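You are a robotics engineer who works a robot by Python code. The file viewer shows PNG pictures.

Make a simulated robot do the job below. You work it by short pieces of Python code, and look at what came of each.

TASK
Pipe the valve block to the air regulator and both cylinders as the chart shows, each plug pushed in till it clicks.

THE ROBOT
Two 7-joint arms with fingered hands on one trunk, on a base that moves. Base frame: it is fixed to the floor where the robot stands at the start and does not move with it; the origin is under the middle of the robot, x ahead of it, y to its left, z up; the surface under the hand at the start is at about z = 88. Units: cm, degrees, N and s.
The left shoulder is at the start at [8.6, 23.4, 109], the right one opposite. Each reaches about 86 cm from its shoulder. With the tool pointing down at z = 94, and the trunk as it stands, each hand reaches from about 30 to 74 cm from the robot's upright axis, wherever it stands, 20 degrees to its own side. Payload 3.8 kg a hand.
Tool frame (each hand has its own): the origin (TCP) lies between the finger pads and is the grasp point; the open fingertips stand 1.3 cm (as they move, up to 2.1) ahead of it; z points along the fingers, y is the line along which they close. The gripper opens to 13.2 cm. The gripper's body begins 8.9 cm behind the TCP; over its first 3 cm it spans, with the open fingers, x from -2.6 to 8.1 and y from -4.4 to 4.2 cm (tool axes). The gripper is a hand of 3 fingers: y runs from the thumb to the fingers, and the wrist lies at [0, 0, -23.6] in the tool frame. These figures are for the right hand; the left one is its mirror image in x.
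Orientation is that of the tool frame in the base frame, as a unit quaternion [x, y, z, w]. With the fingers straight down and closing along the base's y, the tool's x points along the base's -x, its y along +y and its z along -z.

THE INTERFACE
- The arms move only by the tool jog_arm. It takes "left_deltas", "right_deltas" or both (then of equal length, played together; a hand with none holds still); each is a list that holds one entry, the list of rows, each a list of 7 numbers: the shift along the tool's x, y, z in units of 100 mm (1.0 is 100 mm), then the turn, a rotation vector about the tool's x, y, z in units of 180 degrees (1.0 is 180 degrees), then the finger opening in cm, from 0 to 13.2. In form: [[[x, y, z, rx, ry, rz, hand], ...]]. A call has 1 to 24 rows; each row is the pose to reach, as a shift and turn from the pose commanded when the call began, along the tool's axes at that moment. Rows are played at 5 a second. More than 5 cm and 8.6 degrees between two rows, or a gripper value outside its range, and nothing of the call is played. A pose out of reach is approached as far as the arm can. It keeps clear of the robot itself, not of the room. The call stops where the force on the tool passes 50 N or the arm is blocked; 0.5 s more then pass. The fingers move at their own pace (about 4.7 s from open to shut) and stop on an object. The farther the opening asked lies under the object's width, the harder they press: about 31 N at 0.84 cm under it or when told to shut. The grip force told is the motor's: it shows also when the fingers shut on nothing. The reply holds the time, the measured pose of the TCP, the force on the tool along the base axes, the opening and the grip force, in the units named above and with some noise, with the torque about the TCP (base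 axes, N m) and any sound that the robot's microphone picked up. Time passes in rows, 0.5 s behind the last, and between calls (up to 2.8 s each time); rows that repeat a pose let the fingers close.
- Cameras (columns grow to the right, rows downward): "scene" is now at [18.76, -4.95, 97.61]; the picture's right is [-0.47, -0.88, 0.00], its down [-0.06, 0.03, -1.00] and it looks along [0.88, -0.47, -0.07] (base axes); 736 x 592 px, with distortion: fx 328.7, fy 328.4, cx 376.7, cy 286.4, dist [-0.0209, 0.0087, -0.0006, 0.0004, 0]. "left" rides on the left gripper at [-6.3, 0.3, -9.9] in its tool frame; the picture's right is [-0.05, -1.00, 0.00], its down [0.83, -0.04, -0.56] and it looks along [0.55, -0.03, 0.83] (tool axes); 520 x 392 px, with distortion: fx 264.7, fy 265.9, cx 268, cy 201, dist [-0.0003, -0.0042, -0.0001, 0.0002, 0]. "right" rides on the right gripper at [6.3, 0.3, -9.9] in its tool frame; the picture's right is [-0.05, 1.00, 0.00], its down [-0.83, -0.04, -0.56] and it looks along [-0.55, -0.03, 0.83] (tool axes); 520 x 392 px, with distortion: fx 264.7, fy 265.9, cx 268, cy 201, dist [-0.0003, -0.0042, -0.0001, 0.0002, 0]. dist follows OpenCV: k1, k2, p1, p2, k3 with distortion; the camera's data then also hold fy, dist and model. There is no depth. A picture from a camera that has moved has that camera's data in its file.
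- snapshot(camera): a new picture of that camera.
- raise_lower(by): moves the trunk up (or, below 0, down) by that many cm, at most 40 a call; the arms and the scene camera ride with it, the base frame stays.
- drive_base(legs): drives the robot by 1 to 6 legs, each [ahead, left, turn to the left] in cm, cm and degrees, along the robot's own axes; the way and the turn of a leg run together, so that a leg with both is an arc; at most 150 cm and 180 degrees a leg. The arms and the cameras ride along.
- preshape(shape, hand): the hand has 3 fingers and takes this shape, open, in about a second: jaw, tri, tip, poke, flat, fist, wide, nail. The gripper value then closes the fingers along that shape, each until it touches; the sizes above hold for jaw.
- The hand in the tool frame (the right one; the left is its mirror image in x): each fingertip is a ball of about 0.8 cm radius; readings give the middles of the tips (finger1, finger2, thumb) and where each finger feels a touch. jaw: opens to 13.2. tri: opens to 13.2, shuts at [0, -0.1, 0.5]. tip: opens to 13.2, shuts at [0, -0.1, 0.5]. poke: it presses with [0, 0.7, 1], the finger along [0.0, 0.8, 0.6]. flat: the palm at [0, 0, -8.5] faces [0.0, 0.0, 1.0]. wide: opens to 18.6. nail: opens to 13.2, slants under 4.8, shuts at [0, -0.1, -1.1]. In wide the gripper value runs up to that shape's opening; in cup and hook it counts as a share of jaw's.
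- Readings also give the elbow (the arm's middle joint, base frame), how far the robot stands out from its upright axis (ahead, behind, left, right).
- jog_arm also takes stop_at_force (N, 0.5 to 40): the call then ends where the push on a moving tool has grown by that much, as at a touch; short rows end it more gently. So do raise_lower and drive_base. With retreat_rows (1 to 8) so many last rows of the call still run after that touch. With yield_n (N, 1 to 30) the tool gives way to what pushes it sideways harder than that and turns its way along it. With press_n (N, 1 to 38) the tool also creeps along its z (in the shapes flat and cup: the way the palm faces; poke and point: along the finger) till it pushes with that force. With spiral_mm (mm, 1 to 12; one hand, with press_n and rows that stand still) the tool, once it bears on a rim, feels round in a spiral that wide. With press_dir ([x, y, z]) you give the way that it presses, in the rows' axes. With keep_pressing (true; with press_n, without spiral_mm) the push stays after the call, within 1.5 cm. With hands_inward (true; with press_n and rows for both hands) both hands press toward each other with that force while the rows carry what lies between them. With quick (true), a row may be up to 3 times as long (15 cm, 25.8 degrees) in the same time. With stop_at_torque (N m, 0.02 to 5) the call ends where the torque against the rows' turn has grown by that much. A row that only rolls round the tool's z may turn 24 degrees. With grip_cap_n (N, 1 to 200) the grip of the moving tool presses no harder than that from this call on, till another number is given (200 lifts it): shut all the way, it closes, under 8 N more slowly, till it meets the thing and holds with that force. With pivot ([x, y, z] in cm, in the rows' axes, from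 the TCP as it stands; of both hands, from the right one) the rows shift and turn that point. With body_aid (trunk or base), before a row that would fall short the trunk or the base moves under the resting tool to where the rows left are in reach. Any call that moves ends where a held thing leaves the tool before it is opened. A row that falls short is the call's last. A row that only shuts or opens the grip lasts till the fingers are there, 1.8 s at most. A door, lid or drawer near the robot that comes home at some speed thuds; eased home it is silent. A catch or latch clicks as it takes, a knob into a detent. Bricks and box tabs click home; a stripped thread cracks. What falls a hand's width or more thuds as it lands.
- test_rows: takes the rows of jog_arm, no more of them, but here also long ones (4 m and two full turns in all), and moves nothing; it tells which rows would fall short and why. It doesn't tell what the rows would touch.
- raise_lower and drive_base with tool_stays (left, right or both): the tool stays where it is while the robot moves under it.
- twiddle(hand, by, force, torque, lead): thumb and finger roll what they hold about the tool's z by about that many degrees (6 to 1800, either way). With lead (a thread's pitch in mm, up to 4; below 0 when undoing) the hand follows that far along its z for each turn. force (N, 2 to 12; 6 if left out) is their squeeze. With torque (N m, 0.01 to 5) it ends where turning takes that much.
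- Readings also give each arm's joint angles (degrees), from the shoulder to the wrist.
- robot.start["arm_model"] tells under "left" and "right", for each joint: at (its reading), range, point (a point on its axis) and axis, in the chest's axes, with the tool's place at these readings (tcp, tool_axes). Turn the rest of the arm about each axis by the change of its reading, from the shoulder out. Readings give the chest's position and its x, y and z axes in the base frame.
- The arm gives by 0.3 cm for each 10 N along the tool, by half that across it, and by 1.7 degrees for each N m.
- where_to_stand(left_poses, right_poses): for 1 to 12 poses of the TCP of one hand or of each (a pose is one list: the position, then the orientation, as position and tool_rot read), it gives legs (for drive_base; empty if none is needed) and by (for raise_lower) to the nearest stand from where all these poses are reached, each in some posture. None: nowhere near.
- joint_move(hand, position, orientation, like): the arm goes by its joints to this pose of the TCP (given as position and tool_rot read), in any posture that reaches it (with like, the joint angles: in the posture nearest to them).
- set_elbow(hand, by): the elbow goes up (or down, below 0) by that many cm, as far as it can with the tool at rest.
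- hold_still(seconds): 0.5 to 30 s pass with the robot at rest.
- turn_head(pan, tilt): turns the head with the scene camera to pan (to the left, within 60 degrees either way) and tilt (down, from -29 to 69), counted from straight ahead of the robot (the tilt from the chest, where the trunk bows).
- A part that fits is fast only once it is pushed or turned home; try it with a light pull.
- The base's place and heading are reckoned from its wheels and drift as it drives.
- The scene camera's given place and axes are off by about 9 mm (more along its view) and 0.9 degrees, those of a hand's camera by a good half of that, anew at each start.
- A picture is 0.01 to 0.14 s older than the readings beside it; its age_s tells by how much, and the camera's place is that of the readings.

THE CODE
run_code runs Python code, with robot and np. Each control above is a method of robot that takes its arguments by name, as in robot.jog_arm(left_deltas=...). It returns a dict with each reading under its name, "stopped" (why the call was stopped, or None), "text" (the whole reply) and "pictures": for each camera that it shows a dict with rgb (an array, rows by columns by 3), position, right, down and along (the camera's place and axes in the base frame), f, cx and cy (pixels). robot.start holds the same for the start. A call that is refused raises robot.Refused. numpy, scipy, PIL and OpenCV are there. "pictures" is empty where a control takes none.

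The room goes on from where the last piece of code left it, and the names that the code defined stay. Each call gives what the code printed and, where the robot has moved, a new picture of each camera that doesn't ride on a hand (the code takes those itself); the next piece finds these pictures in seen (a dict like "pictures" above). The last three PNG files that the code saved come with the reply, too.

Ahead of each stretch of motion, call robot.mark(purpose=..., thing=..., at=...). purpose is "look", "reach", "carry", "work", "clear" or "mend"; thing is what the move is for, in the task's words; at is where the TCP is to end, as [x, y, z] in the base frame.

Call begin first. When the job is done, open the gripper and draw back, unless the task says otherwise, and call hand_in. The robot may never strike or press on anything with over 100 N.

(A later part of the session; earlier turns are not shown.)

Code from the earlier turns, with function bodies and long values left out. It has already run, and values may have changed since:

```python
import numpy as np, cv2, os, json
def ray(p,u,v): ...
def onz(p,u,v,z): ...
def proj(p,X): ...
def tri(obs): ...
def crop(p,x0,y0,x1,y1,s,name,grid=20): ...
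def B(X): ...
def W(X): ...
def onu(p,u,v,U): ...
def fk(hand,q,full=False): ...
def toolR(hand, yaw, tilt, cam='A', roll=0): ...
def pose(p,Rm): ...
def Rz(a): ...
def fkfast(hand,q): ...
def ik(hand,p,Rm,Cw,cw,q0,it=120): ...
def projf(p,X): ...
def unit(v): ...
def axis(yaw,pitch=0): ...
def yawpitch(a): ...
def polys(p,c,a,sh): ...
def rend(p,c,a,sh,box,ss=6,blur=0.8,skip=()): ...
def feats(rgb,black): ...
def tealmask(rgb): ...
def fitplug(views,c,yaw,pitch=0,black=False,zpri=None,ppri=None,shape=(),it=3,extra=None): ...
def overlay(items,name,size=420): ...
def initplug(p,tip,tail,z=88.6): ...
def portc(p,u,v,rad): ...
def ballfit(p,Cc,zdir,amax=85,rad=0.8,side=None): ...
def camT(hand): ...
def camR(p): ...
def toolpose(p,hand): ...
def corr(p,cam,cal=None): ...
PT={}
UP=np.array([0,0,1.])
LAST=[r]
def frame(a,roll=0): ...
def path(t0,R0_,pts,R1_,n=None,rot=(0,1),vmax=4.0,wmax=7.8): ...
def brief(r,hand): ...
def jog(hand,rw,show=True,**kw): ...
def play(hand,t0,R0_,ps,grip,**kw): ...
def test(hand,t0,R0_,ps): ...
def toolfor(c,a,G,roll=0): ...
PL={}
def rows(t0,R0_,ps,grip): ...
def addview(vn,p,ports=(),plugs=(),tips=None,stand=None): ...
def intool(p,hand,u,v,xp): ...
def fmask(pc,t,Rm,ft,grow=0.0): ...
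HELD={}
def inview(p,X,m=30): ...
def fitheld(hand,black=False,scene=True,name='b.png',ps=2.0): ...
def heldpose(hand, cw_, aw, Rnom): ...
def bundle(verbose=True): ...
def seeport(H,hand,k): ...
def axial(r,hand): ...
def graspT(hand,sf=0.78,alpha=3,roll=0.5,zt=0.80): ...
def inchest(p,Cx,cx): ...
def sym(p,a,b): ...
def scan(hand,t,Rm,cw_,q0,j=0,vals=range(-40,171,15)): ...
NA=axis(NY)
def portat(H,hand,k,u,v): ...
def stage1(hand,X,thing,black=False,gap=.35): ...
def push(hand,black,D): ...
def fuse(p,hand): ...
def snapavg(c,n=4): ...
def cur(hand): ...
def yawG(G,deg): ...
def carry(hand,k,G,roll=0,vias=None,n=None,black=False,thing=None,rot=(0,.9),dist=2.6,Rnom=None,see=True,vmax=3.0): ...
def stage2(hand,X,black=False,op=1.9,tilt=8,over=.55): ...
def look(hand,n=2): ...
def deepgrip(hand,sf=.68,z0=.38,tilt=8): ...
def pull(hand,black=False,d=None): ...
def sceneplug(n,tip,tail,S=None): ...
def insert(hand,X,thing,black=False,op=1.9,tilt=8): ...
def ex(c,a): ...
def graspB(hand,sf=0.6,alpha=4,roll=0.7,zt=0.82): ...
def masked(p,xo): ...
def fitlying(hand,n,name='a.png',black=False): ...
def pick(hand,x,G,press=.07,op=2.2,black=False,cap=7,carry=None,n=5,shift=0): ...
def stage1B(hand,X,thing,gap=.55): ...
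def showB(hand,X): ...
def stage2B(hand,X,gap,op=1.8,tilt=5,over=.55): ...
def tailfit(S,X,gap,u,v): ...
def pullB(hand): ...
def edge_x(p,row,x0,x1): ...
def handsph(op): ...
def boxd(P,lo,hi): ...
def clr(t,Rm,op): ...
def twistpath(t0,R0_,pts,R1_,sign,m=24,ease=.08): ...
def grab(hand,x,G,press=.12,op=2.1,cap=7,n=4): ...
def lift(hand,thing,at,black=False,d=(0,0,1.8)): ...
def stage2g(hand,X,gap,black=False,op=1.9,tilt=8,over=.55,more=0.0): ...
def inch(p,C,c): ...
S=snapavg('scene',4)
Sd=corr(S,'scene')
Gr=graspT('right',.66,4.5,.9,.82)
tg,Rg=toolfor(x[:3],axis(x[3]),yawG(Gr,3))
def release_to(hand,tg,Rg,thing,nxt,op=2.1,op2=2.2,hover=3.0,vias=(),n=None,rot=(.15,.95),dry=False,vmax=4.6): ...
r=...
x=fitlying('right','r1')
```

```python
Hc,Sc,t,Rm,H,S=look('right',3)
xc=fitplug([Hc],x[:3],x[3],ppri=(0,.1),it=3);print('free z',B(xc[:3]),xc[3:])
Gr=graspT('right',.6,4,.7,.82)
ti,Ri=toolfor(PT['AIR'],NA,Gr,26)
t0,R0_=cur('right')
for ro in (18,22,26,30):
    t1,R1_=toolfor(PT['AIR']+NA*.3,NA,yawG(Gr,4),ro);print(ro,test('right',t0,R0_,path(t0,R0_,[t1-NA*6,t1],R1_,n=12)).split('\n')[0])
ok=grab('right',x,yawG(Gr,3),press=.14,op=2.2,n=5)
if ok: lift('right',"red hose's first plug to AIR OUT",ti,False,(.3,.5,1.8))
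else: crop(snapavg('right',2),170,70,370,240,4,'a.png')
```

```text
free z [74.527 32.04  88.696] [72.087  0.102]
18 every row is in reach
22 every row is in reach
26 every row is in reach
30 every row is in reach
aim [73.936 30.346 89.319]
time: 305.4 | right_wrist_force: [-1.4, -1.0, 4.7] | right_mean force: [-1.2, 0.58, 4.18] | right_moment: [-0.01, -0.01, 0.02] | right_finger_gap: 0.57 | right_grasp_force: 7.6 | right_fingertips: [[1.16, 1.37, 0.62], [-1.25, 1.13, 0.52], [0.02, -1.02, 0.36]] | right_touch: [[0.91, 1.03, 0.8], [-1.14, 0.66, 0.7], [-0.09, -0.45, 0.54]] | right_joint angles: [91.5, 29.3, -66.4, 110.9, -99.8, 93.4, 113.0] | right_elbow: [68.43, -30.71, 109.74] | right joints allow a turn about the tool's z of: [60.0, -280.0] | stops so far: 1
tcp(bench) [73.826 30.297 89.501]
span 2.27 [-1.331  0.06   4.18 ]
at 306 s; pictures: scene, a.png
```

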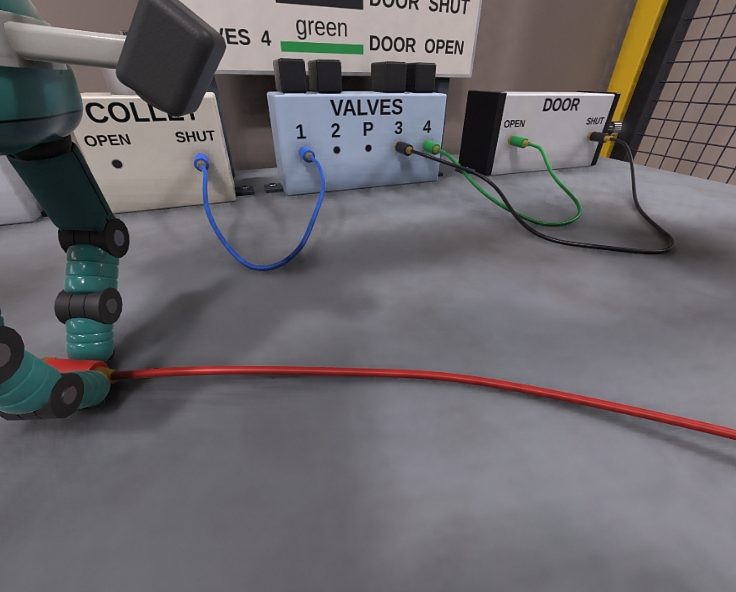

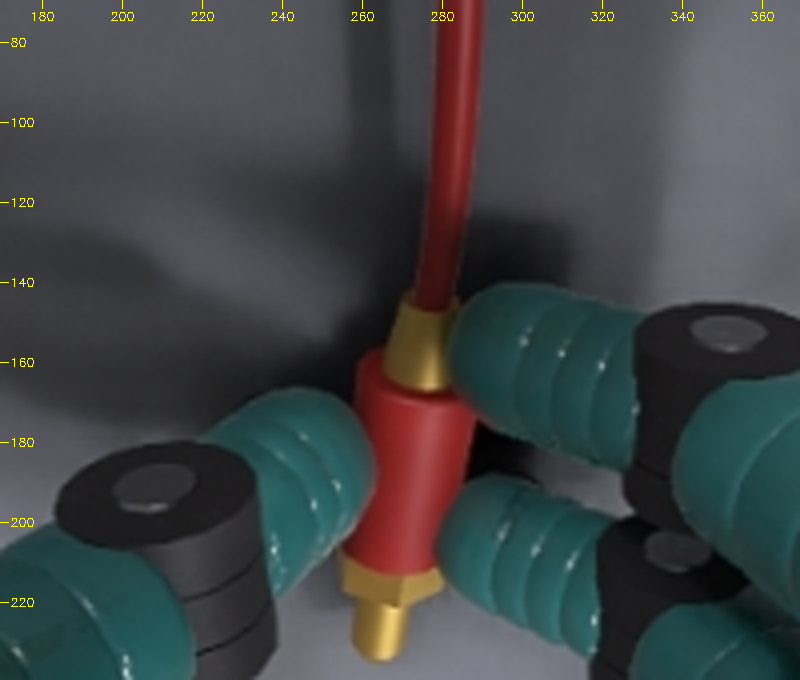

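```python
x,H,S=fitheld('right',scene=False)
if HELD['right'][0][2]<1.1: r=lift('right',"red hose's first plug to AIR OUT",ti,False,(.6,.9,1.5))
```

```text
held: shoulder [74.387 32.064 88.685] yaw,pitch [65.515  0.583] in tool [-1.789 -0.102  0.945] [-0.984 -0.167  0.058]
time: 306.6 | right_wrist_force: [-0.5, 0.4, -0.2] | right_moment: [-0.04, 0.0, 0.02] | right_finger_gap: 0.39 | right_grasp_force: 5.1 | right_fingertips: [[1.16, 1.37, 0.62], [-1.23, 1.18, 0.6], [-0.01, -1.06, 0.48]] | right_touch: [[0.84, 0.9, 0.83], [-1.04, 0.58, 0.82], [-0.18, -0.45, 0.74]] | right_joint angles: [93.4, 28.0, -65.5, 108.7, -98.4, 94.3, 112.6] | right_elbow: [69.18, -29.76, 110.35] | right joints allow a turn about the tool's z of: [60.0, -280.0] | stops so far: 1
tcp(bench) [74.412 31.193 90.833]
held: shoulder [75.046 32.883 89.991] yaw,pitch [64.133  0.249] in tool [-1.735 -0.189  0.957] [-0.98  -0.191  0.06 ]
at 307 s; pictures: scene, b.png, a.png
```

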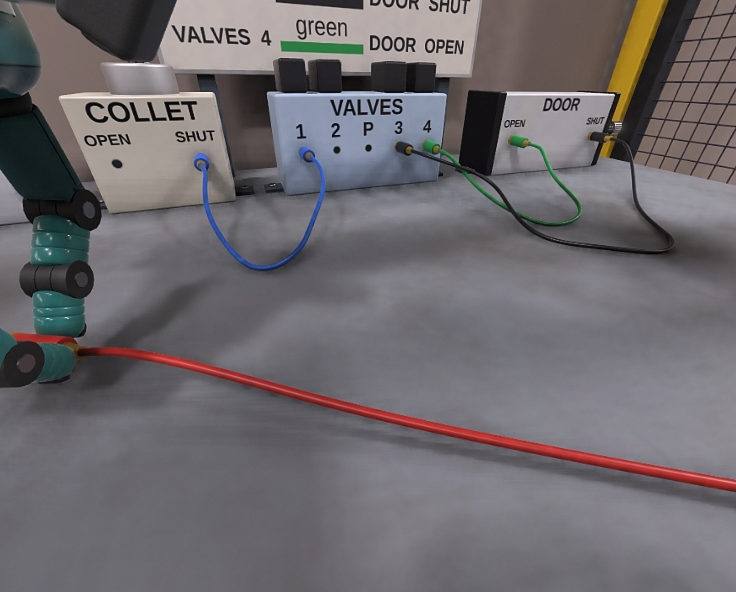

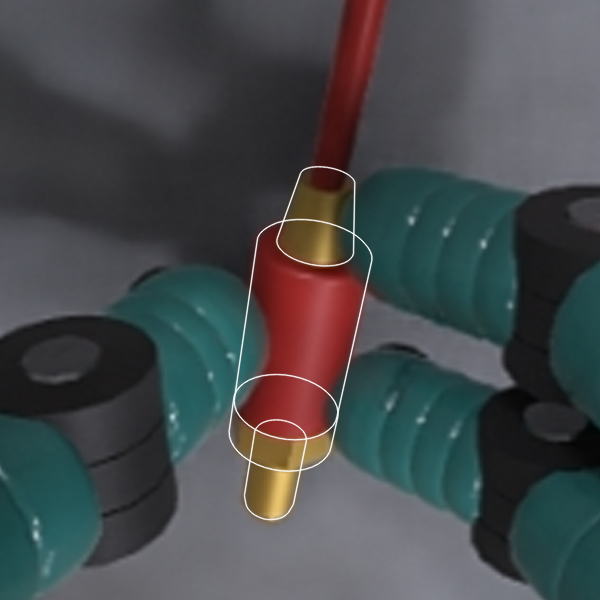

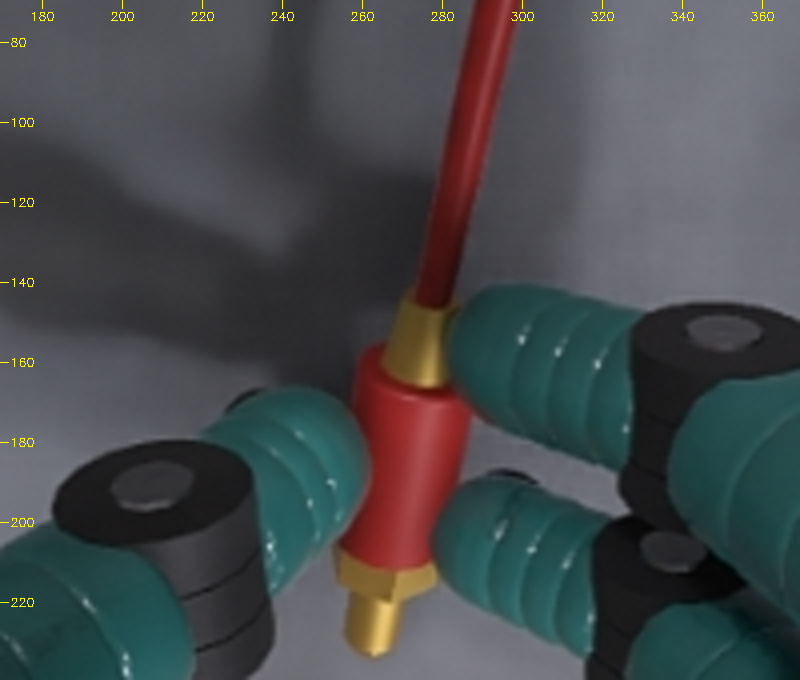

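```python
H,X=carry('right','AIR',Gr,18,[(80,38,93.0),(89,43.6,93.9)],n=20,thing="red hose's first plug to AIR OUT")
```

```text
20 every row is in reach
time: 311.7 | right_wrist_force: [-0.6, -0.4, 0.0] | right_moment: [-0.01, 0.01, 0.02] | right_finger_gap: 0.42 | right_grasp_force: 4.7 | right_fingertips: [[1.16, 1.37, 0.62], [-1.22, 1.08, 0.52], [-0.01, -1.06, 0.48]] | right_touch: [[0.81, 0.87, 0.8], [-1.04, 0.61, 0.83], [-0.05, -0.52, 0.67]] | right_joint angles: [103.6, 5.3, -56.1, 41.9, -99.9, 78.9, 134.1] | right_elbow: [73.52, -16.51, 113.25] | right joints allow a turn about the tool's z of: [40.0, -300.0] | stops so far: 1
tcp(bench) [94.767 44.202 93.783]
aim [94.692 44.178 93.754]
held: shoulder [96.599 44.621 93.011] yaw,pitch [0.322 0.338] in tool [-1.763 -0.201  0.988] [-0.981 -0.183  0.062]
port AIR px 256.1 246.8 r 6.3 seen at [99.131 44.47  92.995] off [ 0.046 -0.131 -0.006]
at 313 s; pictures: scene, b.png, a.png
```

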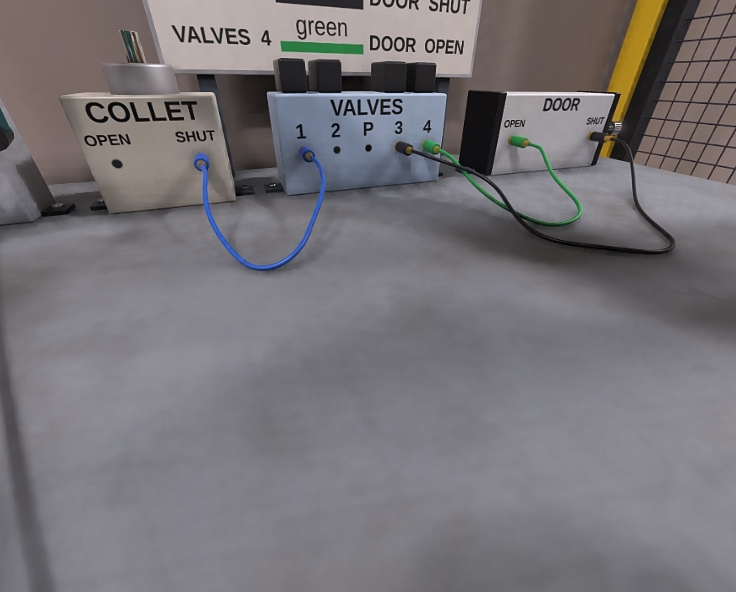

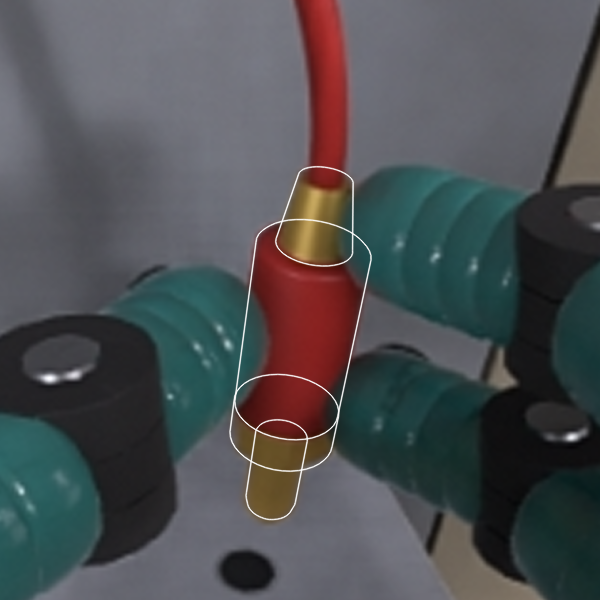

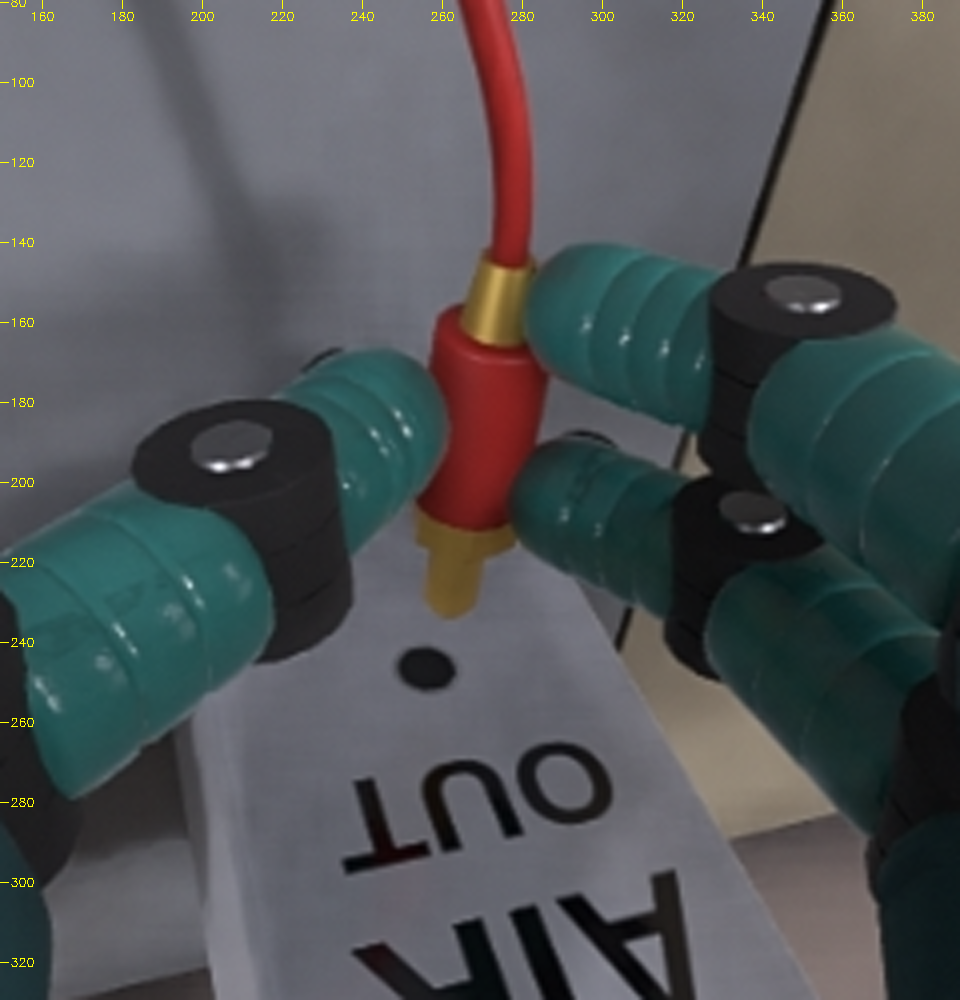

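```python
Hc,Sc,t,Rm,H,S=look('right',3);c=t+Rm@HELD['right'][0]
xf=fitplug([Hc],c,0,0,ppri=(0,.5),it=3);print('free',B(xf[:3]),xf[3:])
XA=X+UP*.03
x,H,S=stage1('right',XA,"red hose's first plug into AIR OUT",gap=.4)
L=snapavg('left',2);crop(L,0,0,520,392,2,'c.png',40)
```

```text
free [96.793 44.721 92.802] [-0.586  2.294]
time: 315.7 | right_wrist_force: [-3.6, 0.6, 0.0] | right_moment: [0.01, 0.02, 0.0] | right_finger_gap: 0.44 | right_grasp_force: 7.7 | right_fingertips: [[1.16, 1.37, 0.62], [-1.22, 1.08, 0.52], [-0.01, -1.06, 0.48]] | right_touch: [[0.8, 0.84, 0.76], [-1.0, 0.65, 0.77], [-0.15, -0.51, 0.68]] | right_joint angles: [108.3, -0.8, -54.6, 23.7, -97.6, 78.3, 123.7] | right_elbow: [73.29, -12.56, 115.09] | right joints allow a turn about the tool's z of: [50.0, -290.0] | stops so far: 1
tcp(bench) [96.718 44.148 93.84 ]
force [-3.545 -0.867  0.   ]
held: shoulder [98.49  44.561 93.002] yaw,pitch [-0.14 -0.88] in tool [-1.712 -0.203  1.02 ] [-0.98  -0.189  0.066]
gap to face 0.6408525628146438
at 316 s; pictures: scene, b.png, a.png, c.png
```

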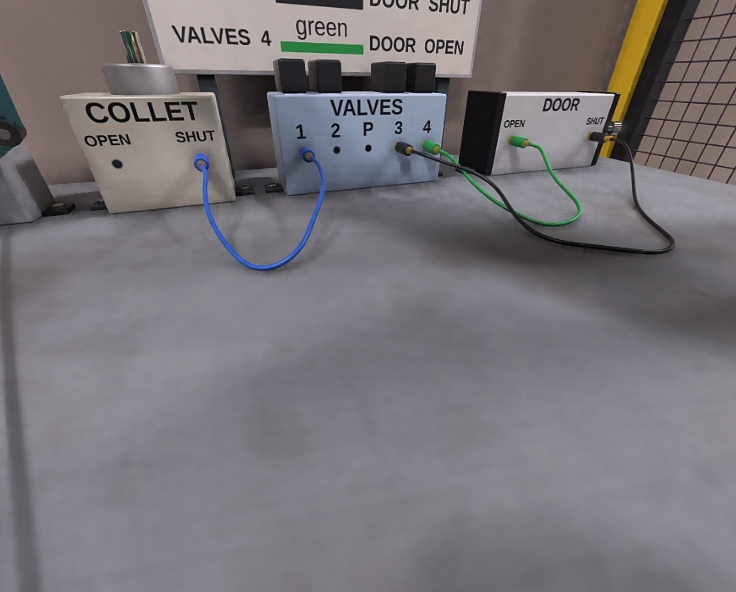

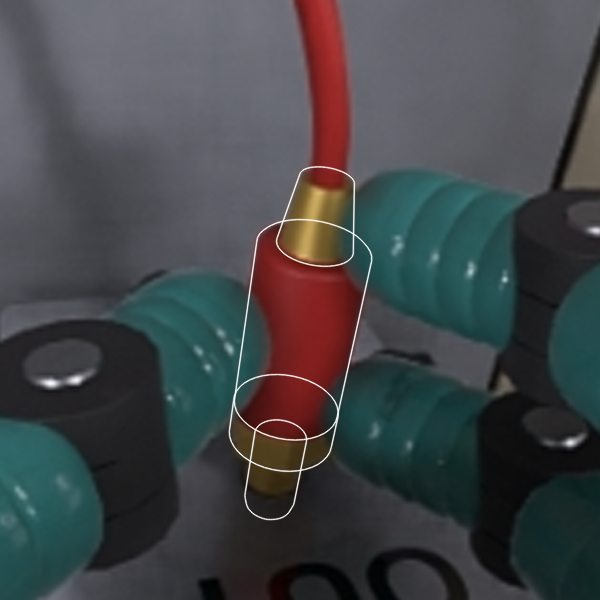

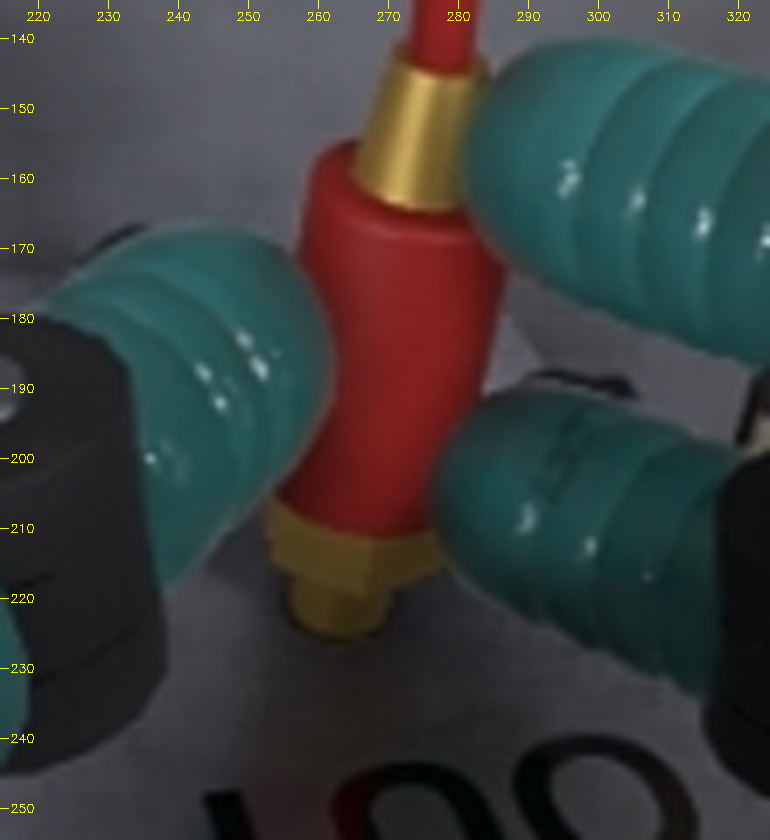

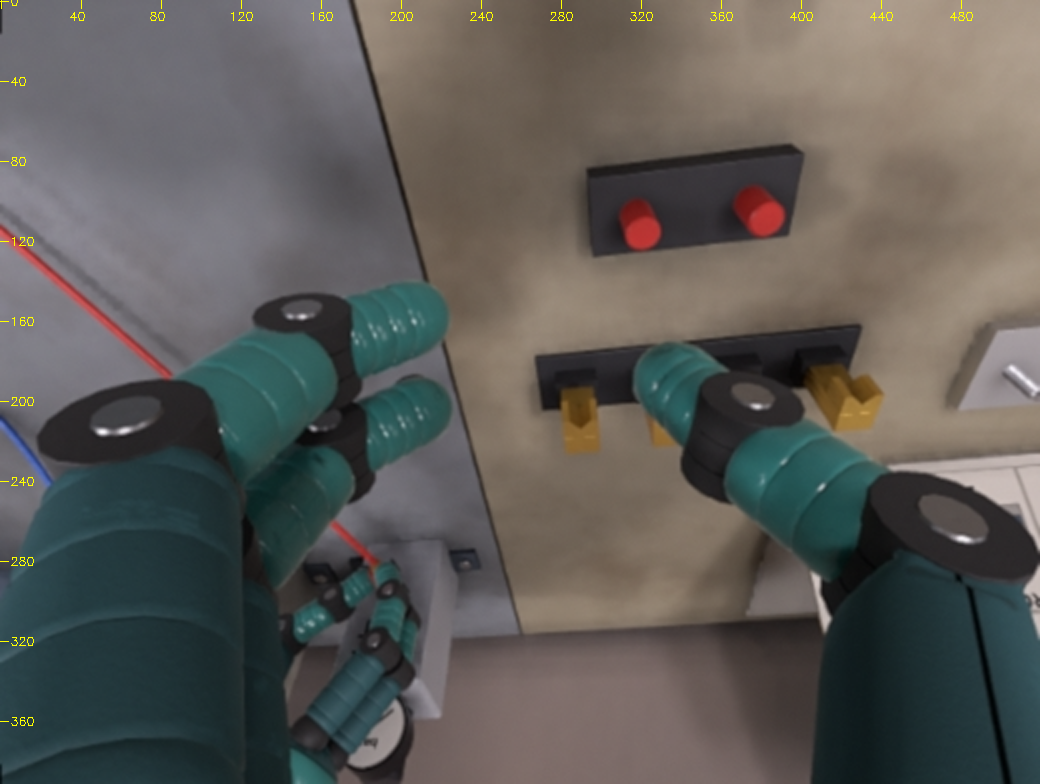

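```python
r=stage2g('right',XA+W([0,.04,-.03]),.64,op=2.0,tilt=9)
```

```text
time: 319.6 | right_wrist_force: [-0.5, 1.3, 0.5] | right_moment: [0.01, 0.0, 0.03] | right_finger_gap: 0.84 | right_grasp_force: 25.0 | right_fingertips: [[1.17, 1.09, 0.48], [-1.19, 1.21, 0.48], [-0.07, -1.22, 0.33]] | right_touch: [[0.83, 0.72, 0.47], [-1.1, 0.72, 0.44], [-0.03, -0.66, 0.43]] | right_joint angles: [103.9, 5.0, -58.6, 42.2, -103.5, 75.1, 144.8] | right_elbow: [73.11, -16.35, 113.4] | right joints allow a turn about the tool's z of: [30.0, -310.0] | stops so far: 1
tcp(bench) [96.537 44.405 93.276]
held: shoulder [98.422 44.574 92.91 ] yaw,pitch [0.544 0.044] in tool [-1.798 -0.031  0.696] [-0.986 -0.031  0.161]
time: 321.4 | right_wrist_force: [-19.2, 5.0, 1.1] | right_mean force: [-18.54, 4.59, 0.67] | right_moment: [0.02, 0.08, 0.02] | right_finger_gap: 0.82 | right_grasp_force: 25.0 | right_fingertips: [[1.17, 1.09, 0.48], [-1.21, 1.1, 0.5], [-0.07, -1.22, 0.33]] | right_touch: [[0.84, 0.9, 0.53], [-1.12, 0.65, 0.46], [-0.02, -0.64, 0.42]] | right_joint angles: [105.3, 2.7, -57.9, 35.9, -102.3, 75.0, 140.9] | right_elbow: [73.43, -14.87, 113.8] | right joints allow a turn about the tool's z of: [30.0, -310.0] | stops so far: 1
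tcp(bench) [96.992 44.497 93.367]
force [-18.849  -3.085   0.67 ]
held: shoulder [98.833 44.566 92.976] yaw,pitch [-1.826  0.217] in tool [-1.758 -0.135  0.66 ] [-0.988 -0.071  0.134]
at 321 s; pictures: scene, a.png, b.png, c.png
```

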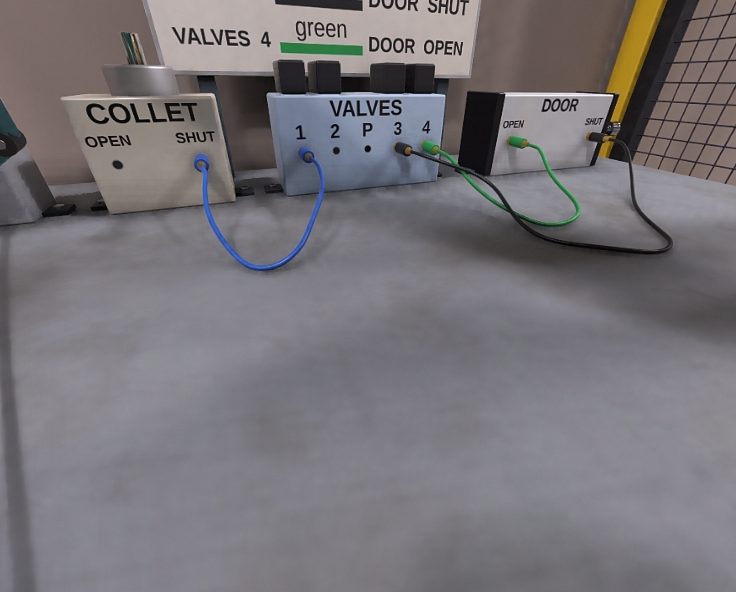

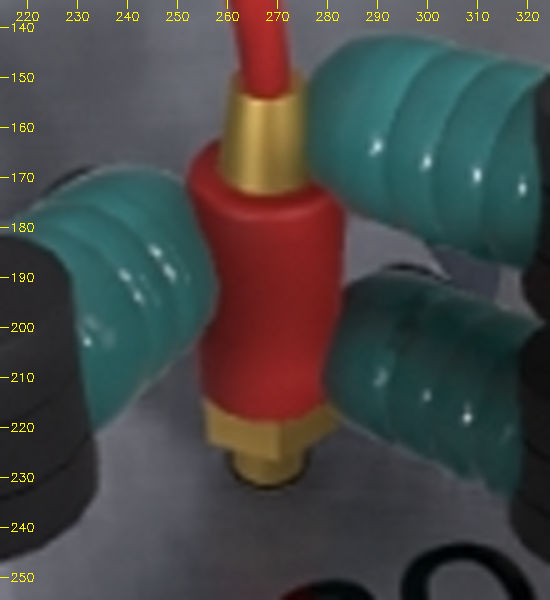

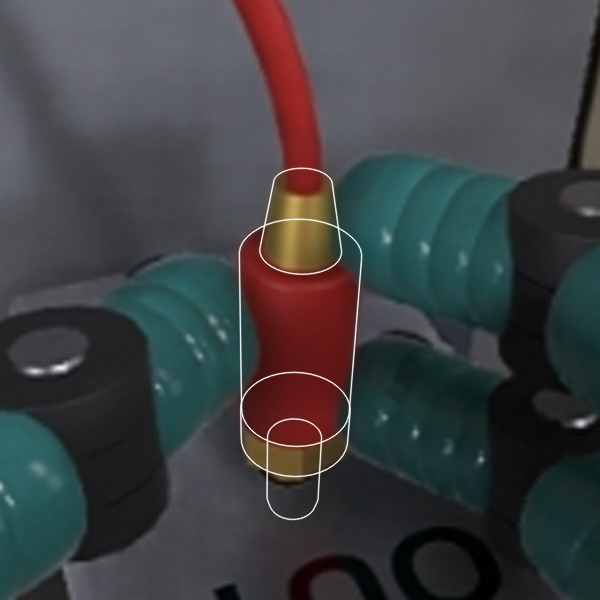

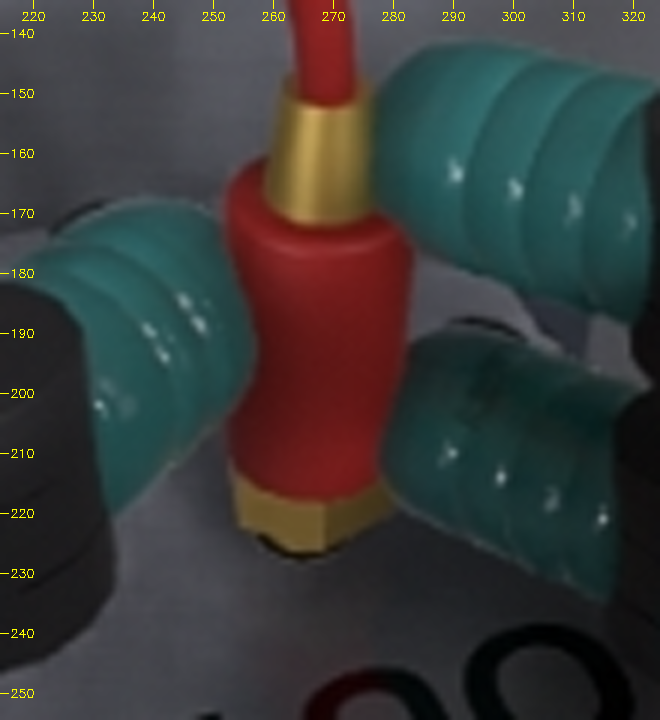

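```python
t0,R0_=cur('right')
r=play('right',t0,R0_,[(t0+W([.42,-.04,0])*f,R0_) for f in (.4,.75,1,1,1)],0.2,stop_at_force=16);print('force',axial(r,'right'))
x,H,S=fitheld('right',scene=False);crop(H,215,135,325,255,6,'a.png',10)
if 'snap' in r['text'] and not r['stopped']: r=pull('right')
```

```text
time: 322.6 | right_wrist_force: [-20.4, 4.0, 0.0] | right_mean force: [-19.95, 4.52, 0.77] | right_moment: [0.05, 0.09, -0.01] | right_finger_gap: 0.81 | right_grasp_force: 25.0 | right_fingertips: [[1.17, 1.09, 0.48], [-1.21, 1.1, 0.5], [-0.07, -1.22, 0.33]] | right_touch: [[0.86, 0.71, 0.52], [-1.17, 0.6, 0.45], [0.02, -0.71, 0.45]] | right_joint angles: [106.0, 1.6, -57.6, 32.6, -101.7, 74.8, 138.9] | right_elbow: [73.36, -14.2, 114.2] | right joints allow a turn about the tool's z of: [30.0, -310.0] | heard: snap | stops so far: 1
tcp(bench) [97.311 44.533 93.32 ]
force [-20.117  -3.705   0.77 ]
held: shoulder [99.154 44.634 92.917] yaw,pitch [-1.019  0.33 ] in tool [-1.761 -0.111  0.677] [-0.989 -0.058  0.134]
pull [2.132 2.666 0.68 ] None None
held: shoulder [99.099 44.604 93.014] yaw,pitch [-0.196  0.805] in tool [-1.868 -0.021  0.722] [-0.988 -0.041  0.149]
at 324 s; pictures: scene, a.png, b.png, c.png
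```

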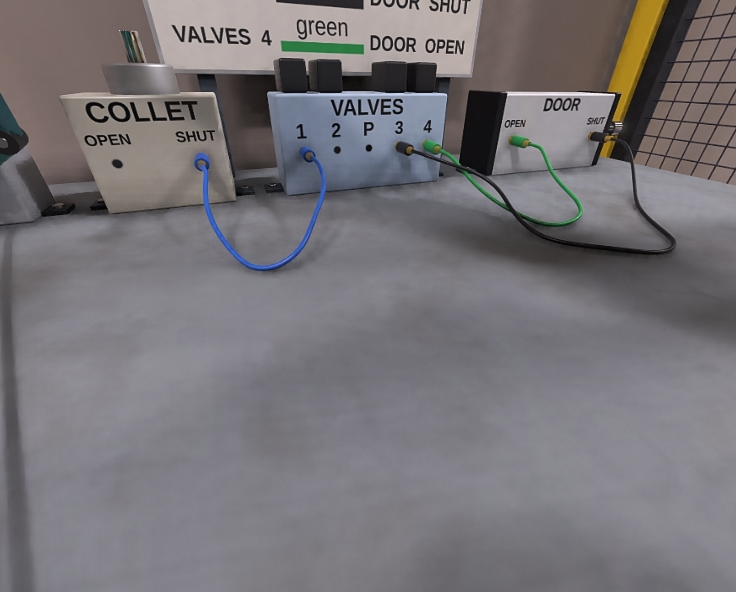

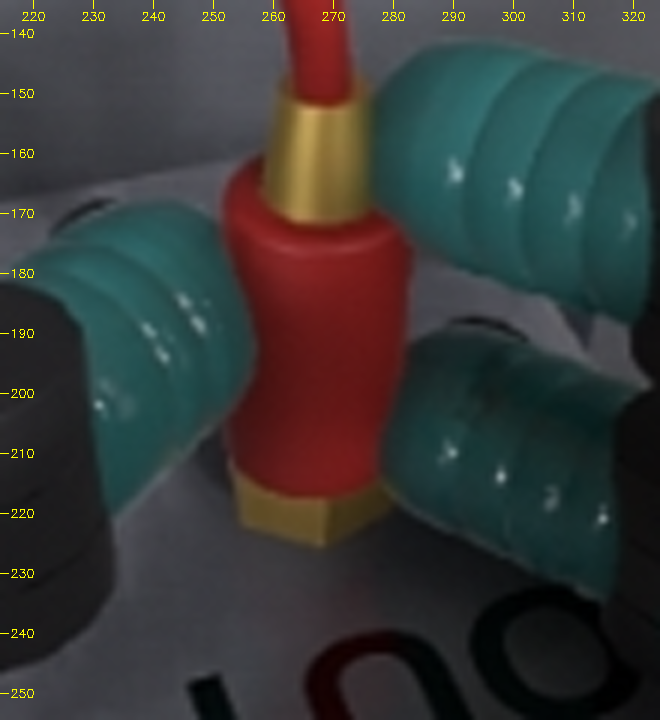

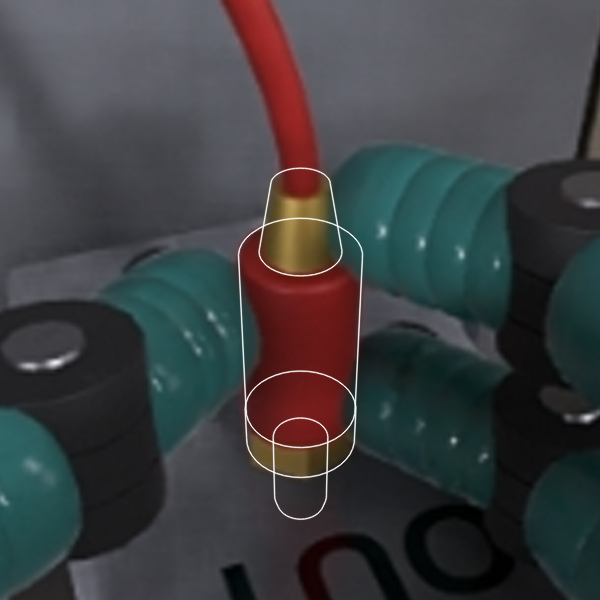

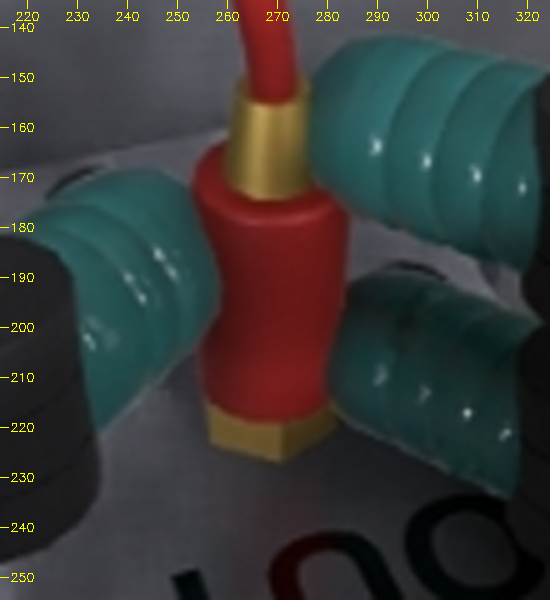

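```python
H=snapavg('right',3);L=snapavg('left',3);Hc=corr(H,'right');Lc=corr(L,'left')
def redmask(im):
    im=im.astype(int);return (im[...,0]>im[...,1]*1.7+10)&(im[...,0]>im[...,2]*1.6+10)
mH=redmask(H['rgb']);mL=redmask(L['rgb']);mL[:,215:]=0
ys,xs=np.nonzero(mL);pl=np.polyfit(xs,ys,2);print(pl,xs.min(),xs.max())
for row in (5,30,60,90,120,140):
    cs=np.nonzero(mH[row,100:330])[0]
    if len(cs)==0: continue
    o,d=ray(Hc,cs.mean()+100,row);ss=np.linspace(7,22,300);P=o+np.outer(ss,d);uv=projf(Lc,P);e=np.abs(np.polyval(pl,uv[:,0])-uv[:,1]);print(row,len(cs),B(P[e.argmin()]),e.min().round(2))
for xx in (0,40,80): print([B(onz(Lc,xx,np.polyval(pl,xx),z)) for z in (89,90,91)])
crop(H,0,0,520,392,2,'a.png',40)
t0,R0_=cur('right');print(B(t0))
for F,yw,tl,ro in [((68,-3,94),30,0,0),((64,0,93),30,0,0),((64,0,93),30,-12,0),((70,0,105),35,0,0),((78,0,116),40,0,0),((78,0,116),40,20,0),((86,8,117),30,15,0),((68,11,98),10,0,0)]:
    R1_=toolR('right',yw,tl,'A',ro);print(F,yw,tl,round(np.linalg.norm(np.array(F)-[95.4,44.5,93]),1),test('right',t0,R0_,path(t0,R0_,[W([85,30,94]),W(F)],R1_,n=16,vmax=9)).split('\n')[0][:160])
```

```text
[  0.      0.826 114.776] 0 193
5 16 [90.741 42.822 92.78 ] 0.06
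30 15 [91.298 43.082 92.9  ] 0.08
60 14 [92.053 43.446 93.034] 0.11
90 13 [92.914 43.831 93.189] 0.08
120 12 [93.933 44.226 93.301] 0.2
140 10 [94.725 44.431 93.333] 0.02
[array([72.752, 32.74 , 89.   ]), array([72.478, 33.82 , 90.   ]), array([72.205, 34.9  , 91.   ])]
[array([76.473, 34.191, 89.   ]), array([76.046, 35.21 , 90.   ]), array([75.618, 36.23 , 91.   ])]
[array([81.101, 35.775, 89.   ]), array([80.481, 36.729, 90.   ]), array([79.862, 37.683, 91.   ])]
[97.139 44.418 93.38 ]
(68, -3, 94) 30 0 54.8 every row is in reach
(64, 0, 93) 30 0 54.5 right hand would fall short: row 14, 15, 16 (row 14: joint 4, 6 at its end (1 is at the shoulder); short by 2.9 cm and 2.0 degrees; the last pose is in reach wi
(64, 0, 93) 30 -12 54.5 every row is in reach
(70, 0, 105) 35 0 52.6 every row is in reach
(78, 0, 116) 40 0 53.0 every row is in reach
(78, 0, 116) 40 20 53.0 every row is in reach
(86, 8, 117) 30 15 44.7 every row is in reach
(68, 11, 98) 10 0 43.6 every row is in reach
at 324 s; pictures: scene, a.png
```

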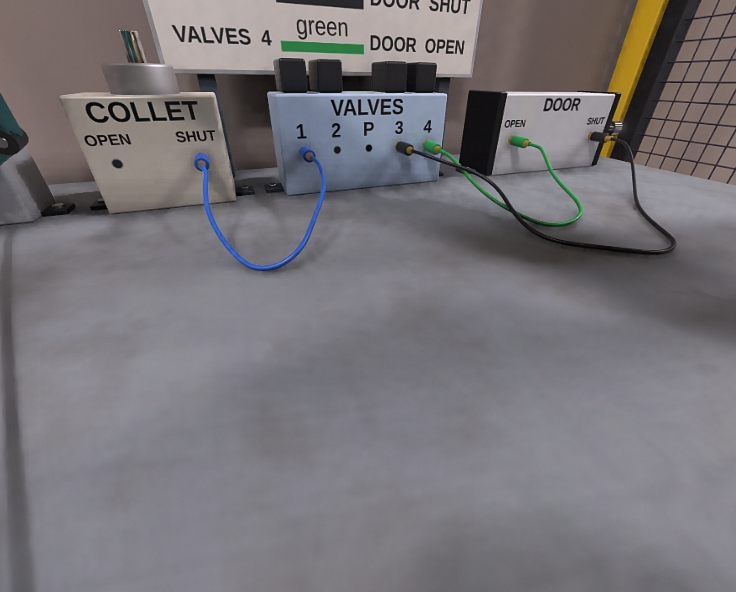

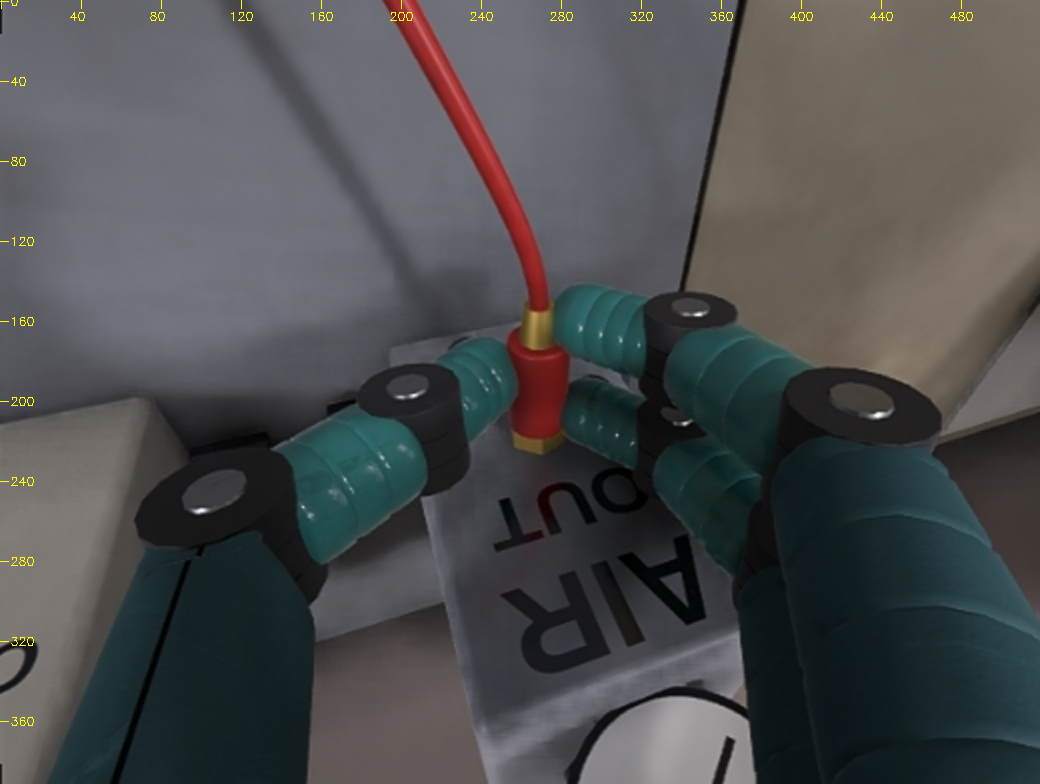

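```python
t0,R0_=cur('right');t0c=t0-NA*.043*axial(LAST[0],'right')[0]
R1_=toolR('right',26,3,'A',8);t1=W([89.0,42.15,90.6])
ps=path(t0,R0_,[W([94.0,44.2,92.6]),t1],R1_,n=8,rot=(.15,.9))
print(test('right',t0c,R0_,ps).split('\n')[0])
robot.mark(purpose="mend",thing="red hose hanging over the bench edge",at=t1.tolist())
r=play('right',t0c,R0_,[(t0c,R0_)]+ps+[ps[-1]]*2,[2.6]*(len(ps)+1)+[0,0],grip_cap_n=12)
H=snapavg('right',2);crop(H,0,0,520,392,2,'a.png',40)
```

```text
every row is in reach
time: 328.8 | right_wrist_force: [0.4, 0.5, 0.2] | right_mean force: [-0.16, 0.0, -0.08] | right_moment: [-0.01, -0.01, 0.01] | right_finger_gap: 0.0 | right_grasp_force: 2.7 | right_fingertips: [[1.23, 0.24, 0.45], [-1.22, 0.24, 0.51], [-0.02, -0.53, 0.35]] | right_joint angles: [102.0, 6.4, -62.7, 52.5, -99.1, 87.2, 129.0] | right_elbow: [73.19, -17.43, 112.28] | right joints allow a turn about the tool's z of: [40.0, -300.0] | stops so far: 1
tcp(bench) [88.975 42.071 90.561]
at 329 s; pictures: scene, a.png
```

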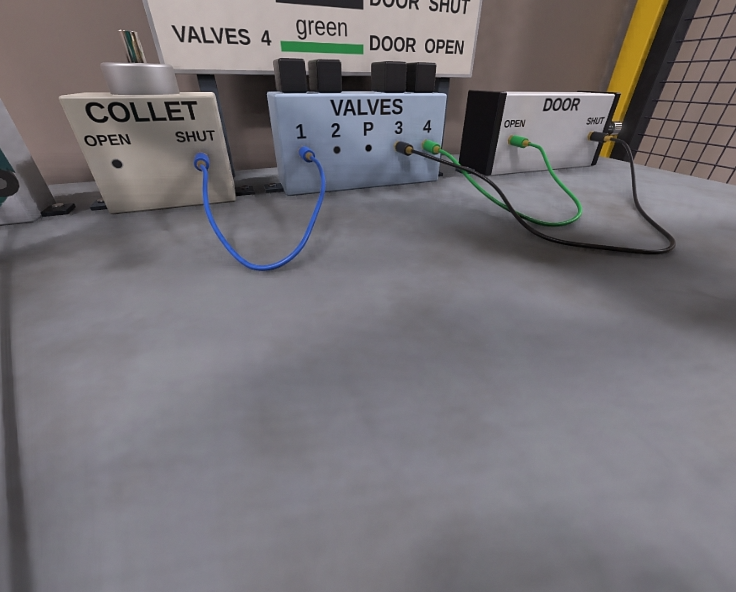

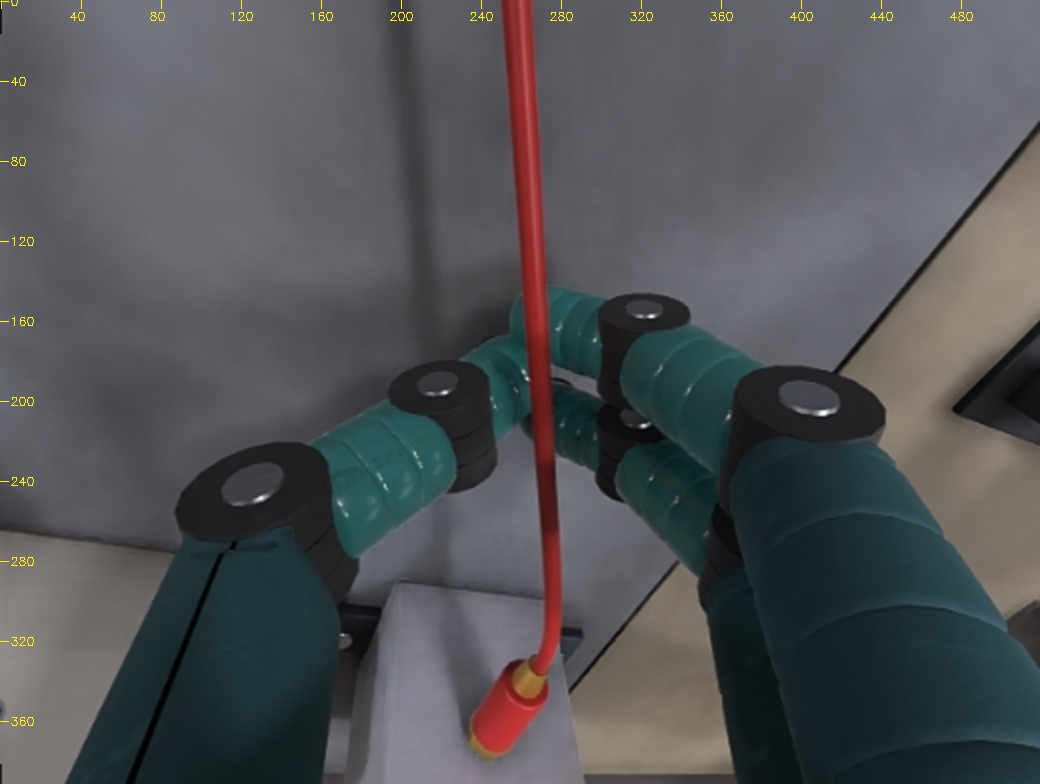

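```python
t0,R0_=cur('right')
R1_=toolR('right',28,-9,'A',0);t1=W([65,0,92.3])
ps=path(t0,R0_,[W([79,35.5,90.6]),W([71.5,22,91.3]),t1],R1_,n=22,rot=(0,.6))
tx=test('right',t0,R0_,ps);print(len(ps),tx.split('\n')[0])
if 'fall short' not in tx:
    robot.mark(purpose="mend",thing="red hose hanging over the bench edge",at=t1.tolist())
    r=play('right',t0,R0_,ps,0.0,stop_at_force=6);print(axial(r,'right'))
H=snapavg('right',2);crop(H,0,0,520,392,2,'a.png',40)
```

```text
22 every row is in reach
time: 350.1 | right_wrist_force: [2.5, 2.2, -0.6] | right_moment: [-0.09, 0.07, -0.04] | right_finger_gap: 0.0 | right_grasp_force: 12.0 | right_fingertips: [[1.2, 0.22, 0.42], [-1.22, 0.24, 0.51], [0.02, -0.47, 0.38]] | right_joint angles: [77.3, 86.7, -58.0, 143.4, -80.6, 91.2, 137.5] | right_elbow: [43.19, -46.78, 118.37] | right joints allow a turn about the tool's z of: [30.0, -310.0] | stops so far: 1
tcp(bench) [65.081 -0.033 92.493]
[ 1.431  3.007 -0.6  ]
at 352 s; pictures: scene, a.png
```

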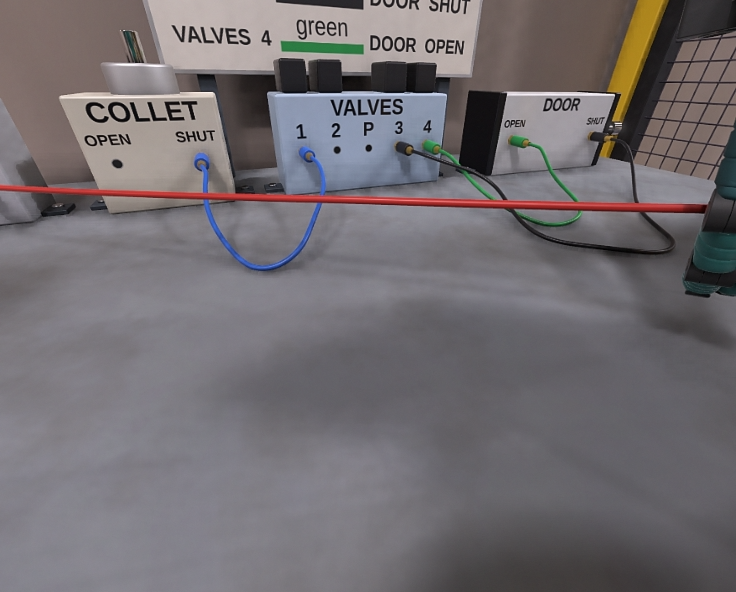

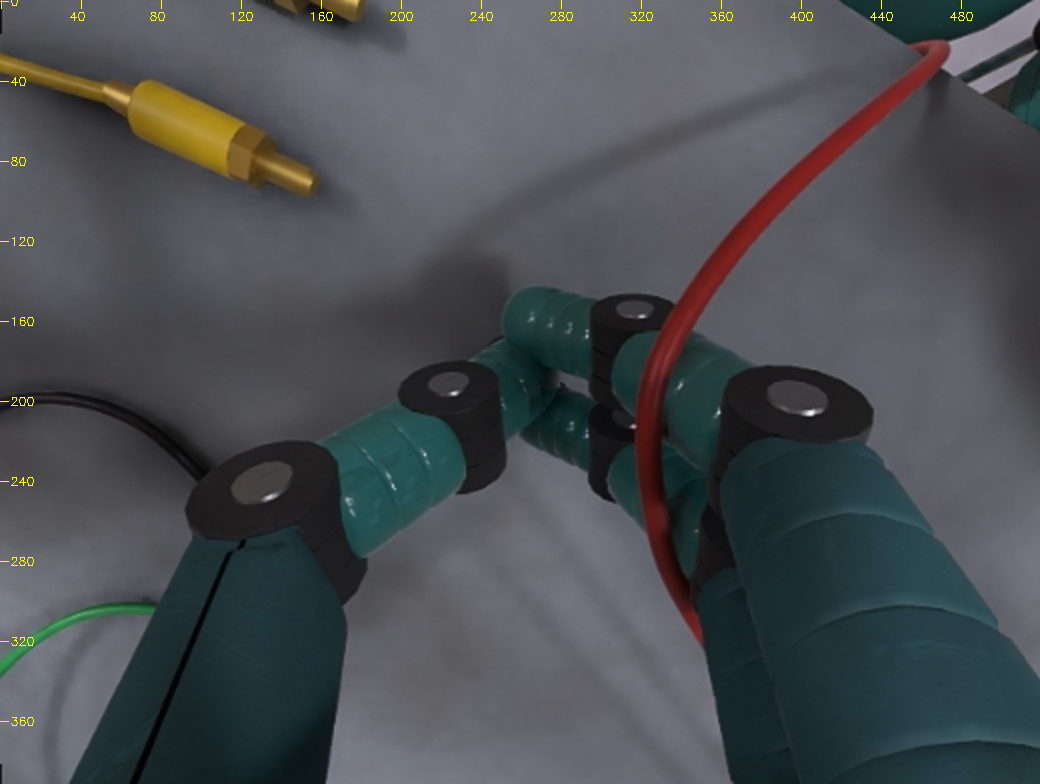

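```python
Hy=H
t0,R0_=cur('right')
R1_=toolR('right',45,8,'A',0);t1=W([77,4,117])
ps=path(t0,R0_,[W([65.5,2,104]),W([67,5,114]),W([71,4.8,116.8]),t1],R1_,n=20,rot=(0.2,.9))
tx=test('right',t0,R0_,ps);print(len(ps),tx.split('\n')[0]);print([round(np.linalg.norm(B(p[0])+[0,1,1]-[95.4,44.5,93]),1) for p in ps])
if 'fall short' not in tx:
    robot.mark(purpose="mend",thing="red hose's hanging plug, up onto the bench",at=t1.tolist())
    r=play('right',t0,R0_,ps,0.0,stop_at_force=6);print(axial(r,'right'))
H=snapavg('right',2);crop(H,0,0,520,392,2,'a.png',40)
```

```text
20 every row is in reach
[np.float64(53.0), np.float64(52.9), np.float64(52.8), np.float64(52.7), np.float64(52.6), np.float64(52.5), np.float64(52.5), np.float64(52.5), np.float64(52.5), np.float64(52.4), np.float64(52.4), np.float64(52.5), np.float64(52.7), np.float64(52.7), np.float64(52.3), np.float64(51.7), np.float64(51.1), np.float64(50.6), np.float64(50.4), np.float64(50.2)]
time: 370.0 | right_wrist_force: [-0.5, -0.2, -1.4] | right_moment: [-0.01, 0.02, 0.01] | right_finger_gap: 0.0 | right_grasp_force: 12.0 | right_fingertips: [[1.2, 0.22, 0.42], [-1.14, 0.08, 0.45], [0.02, -0.47, 0.38]] | right_joint angles: [108.7, 80.2, -48.2, 112.4, -62.3, 107.1, 110.6] | right_elbow: [48.59, -44.22, 126.29] | right joints allow a turn about the tool's z of: [60.0, -280.0] | stops so far: 1
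tcp(bench) [ 77.079   3.907 116.855]
[-0.381 -0.381 -1.4  ]
at 372 s; pictures: scene, a.png
```

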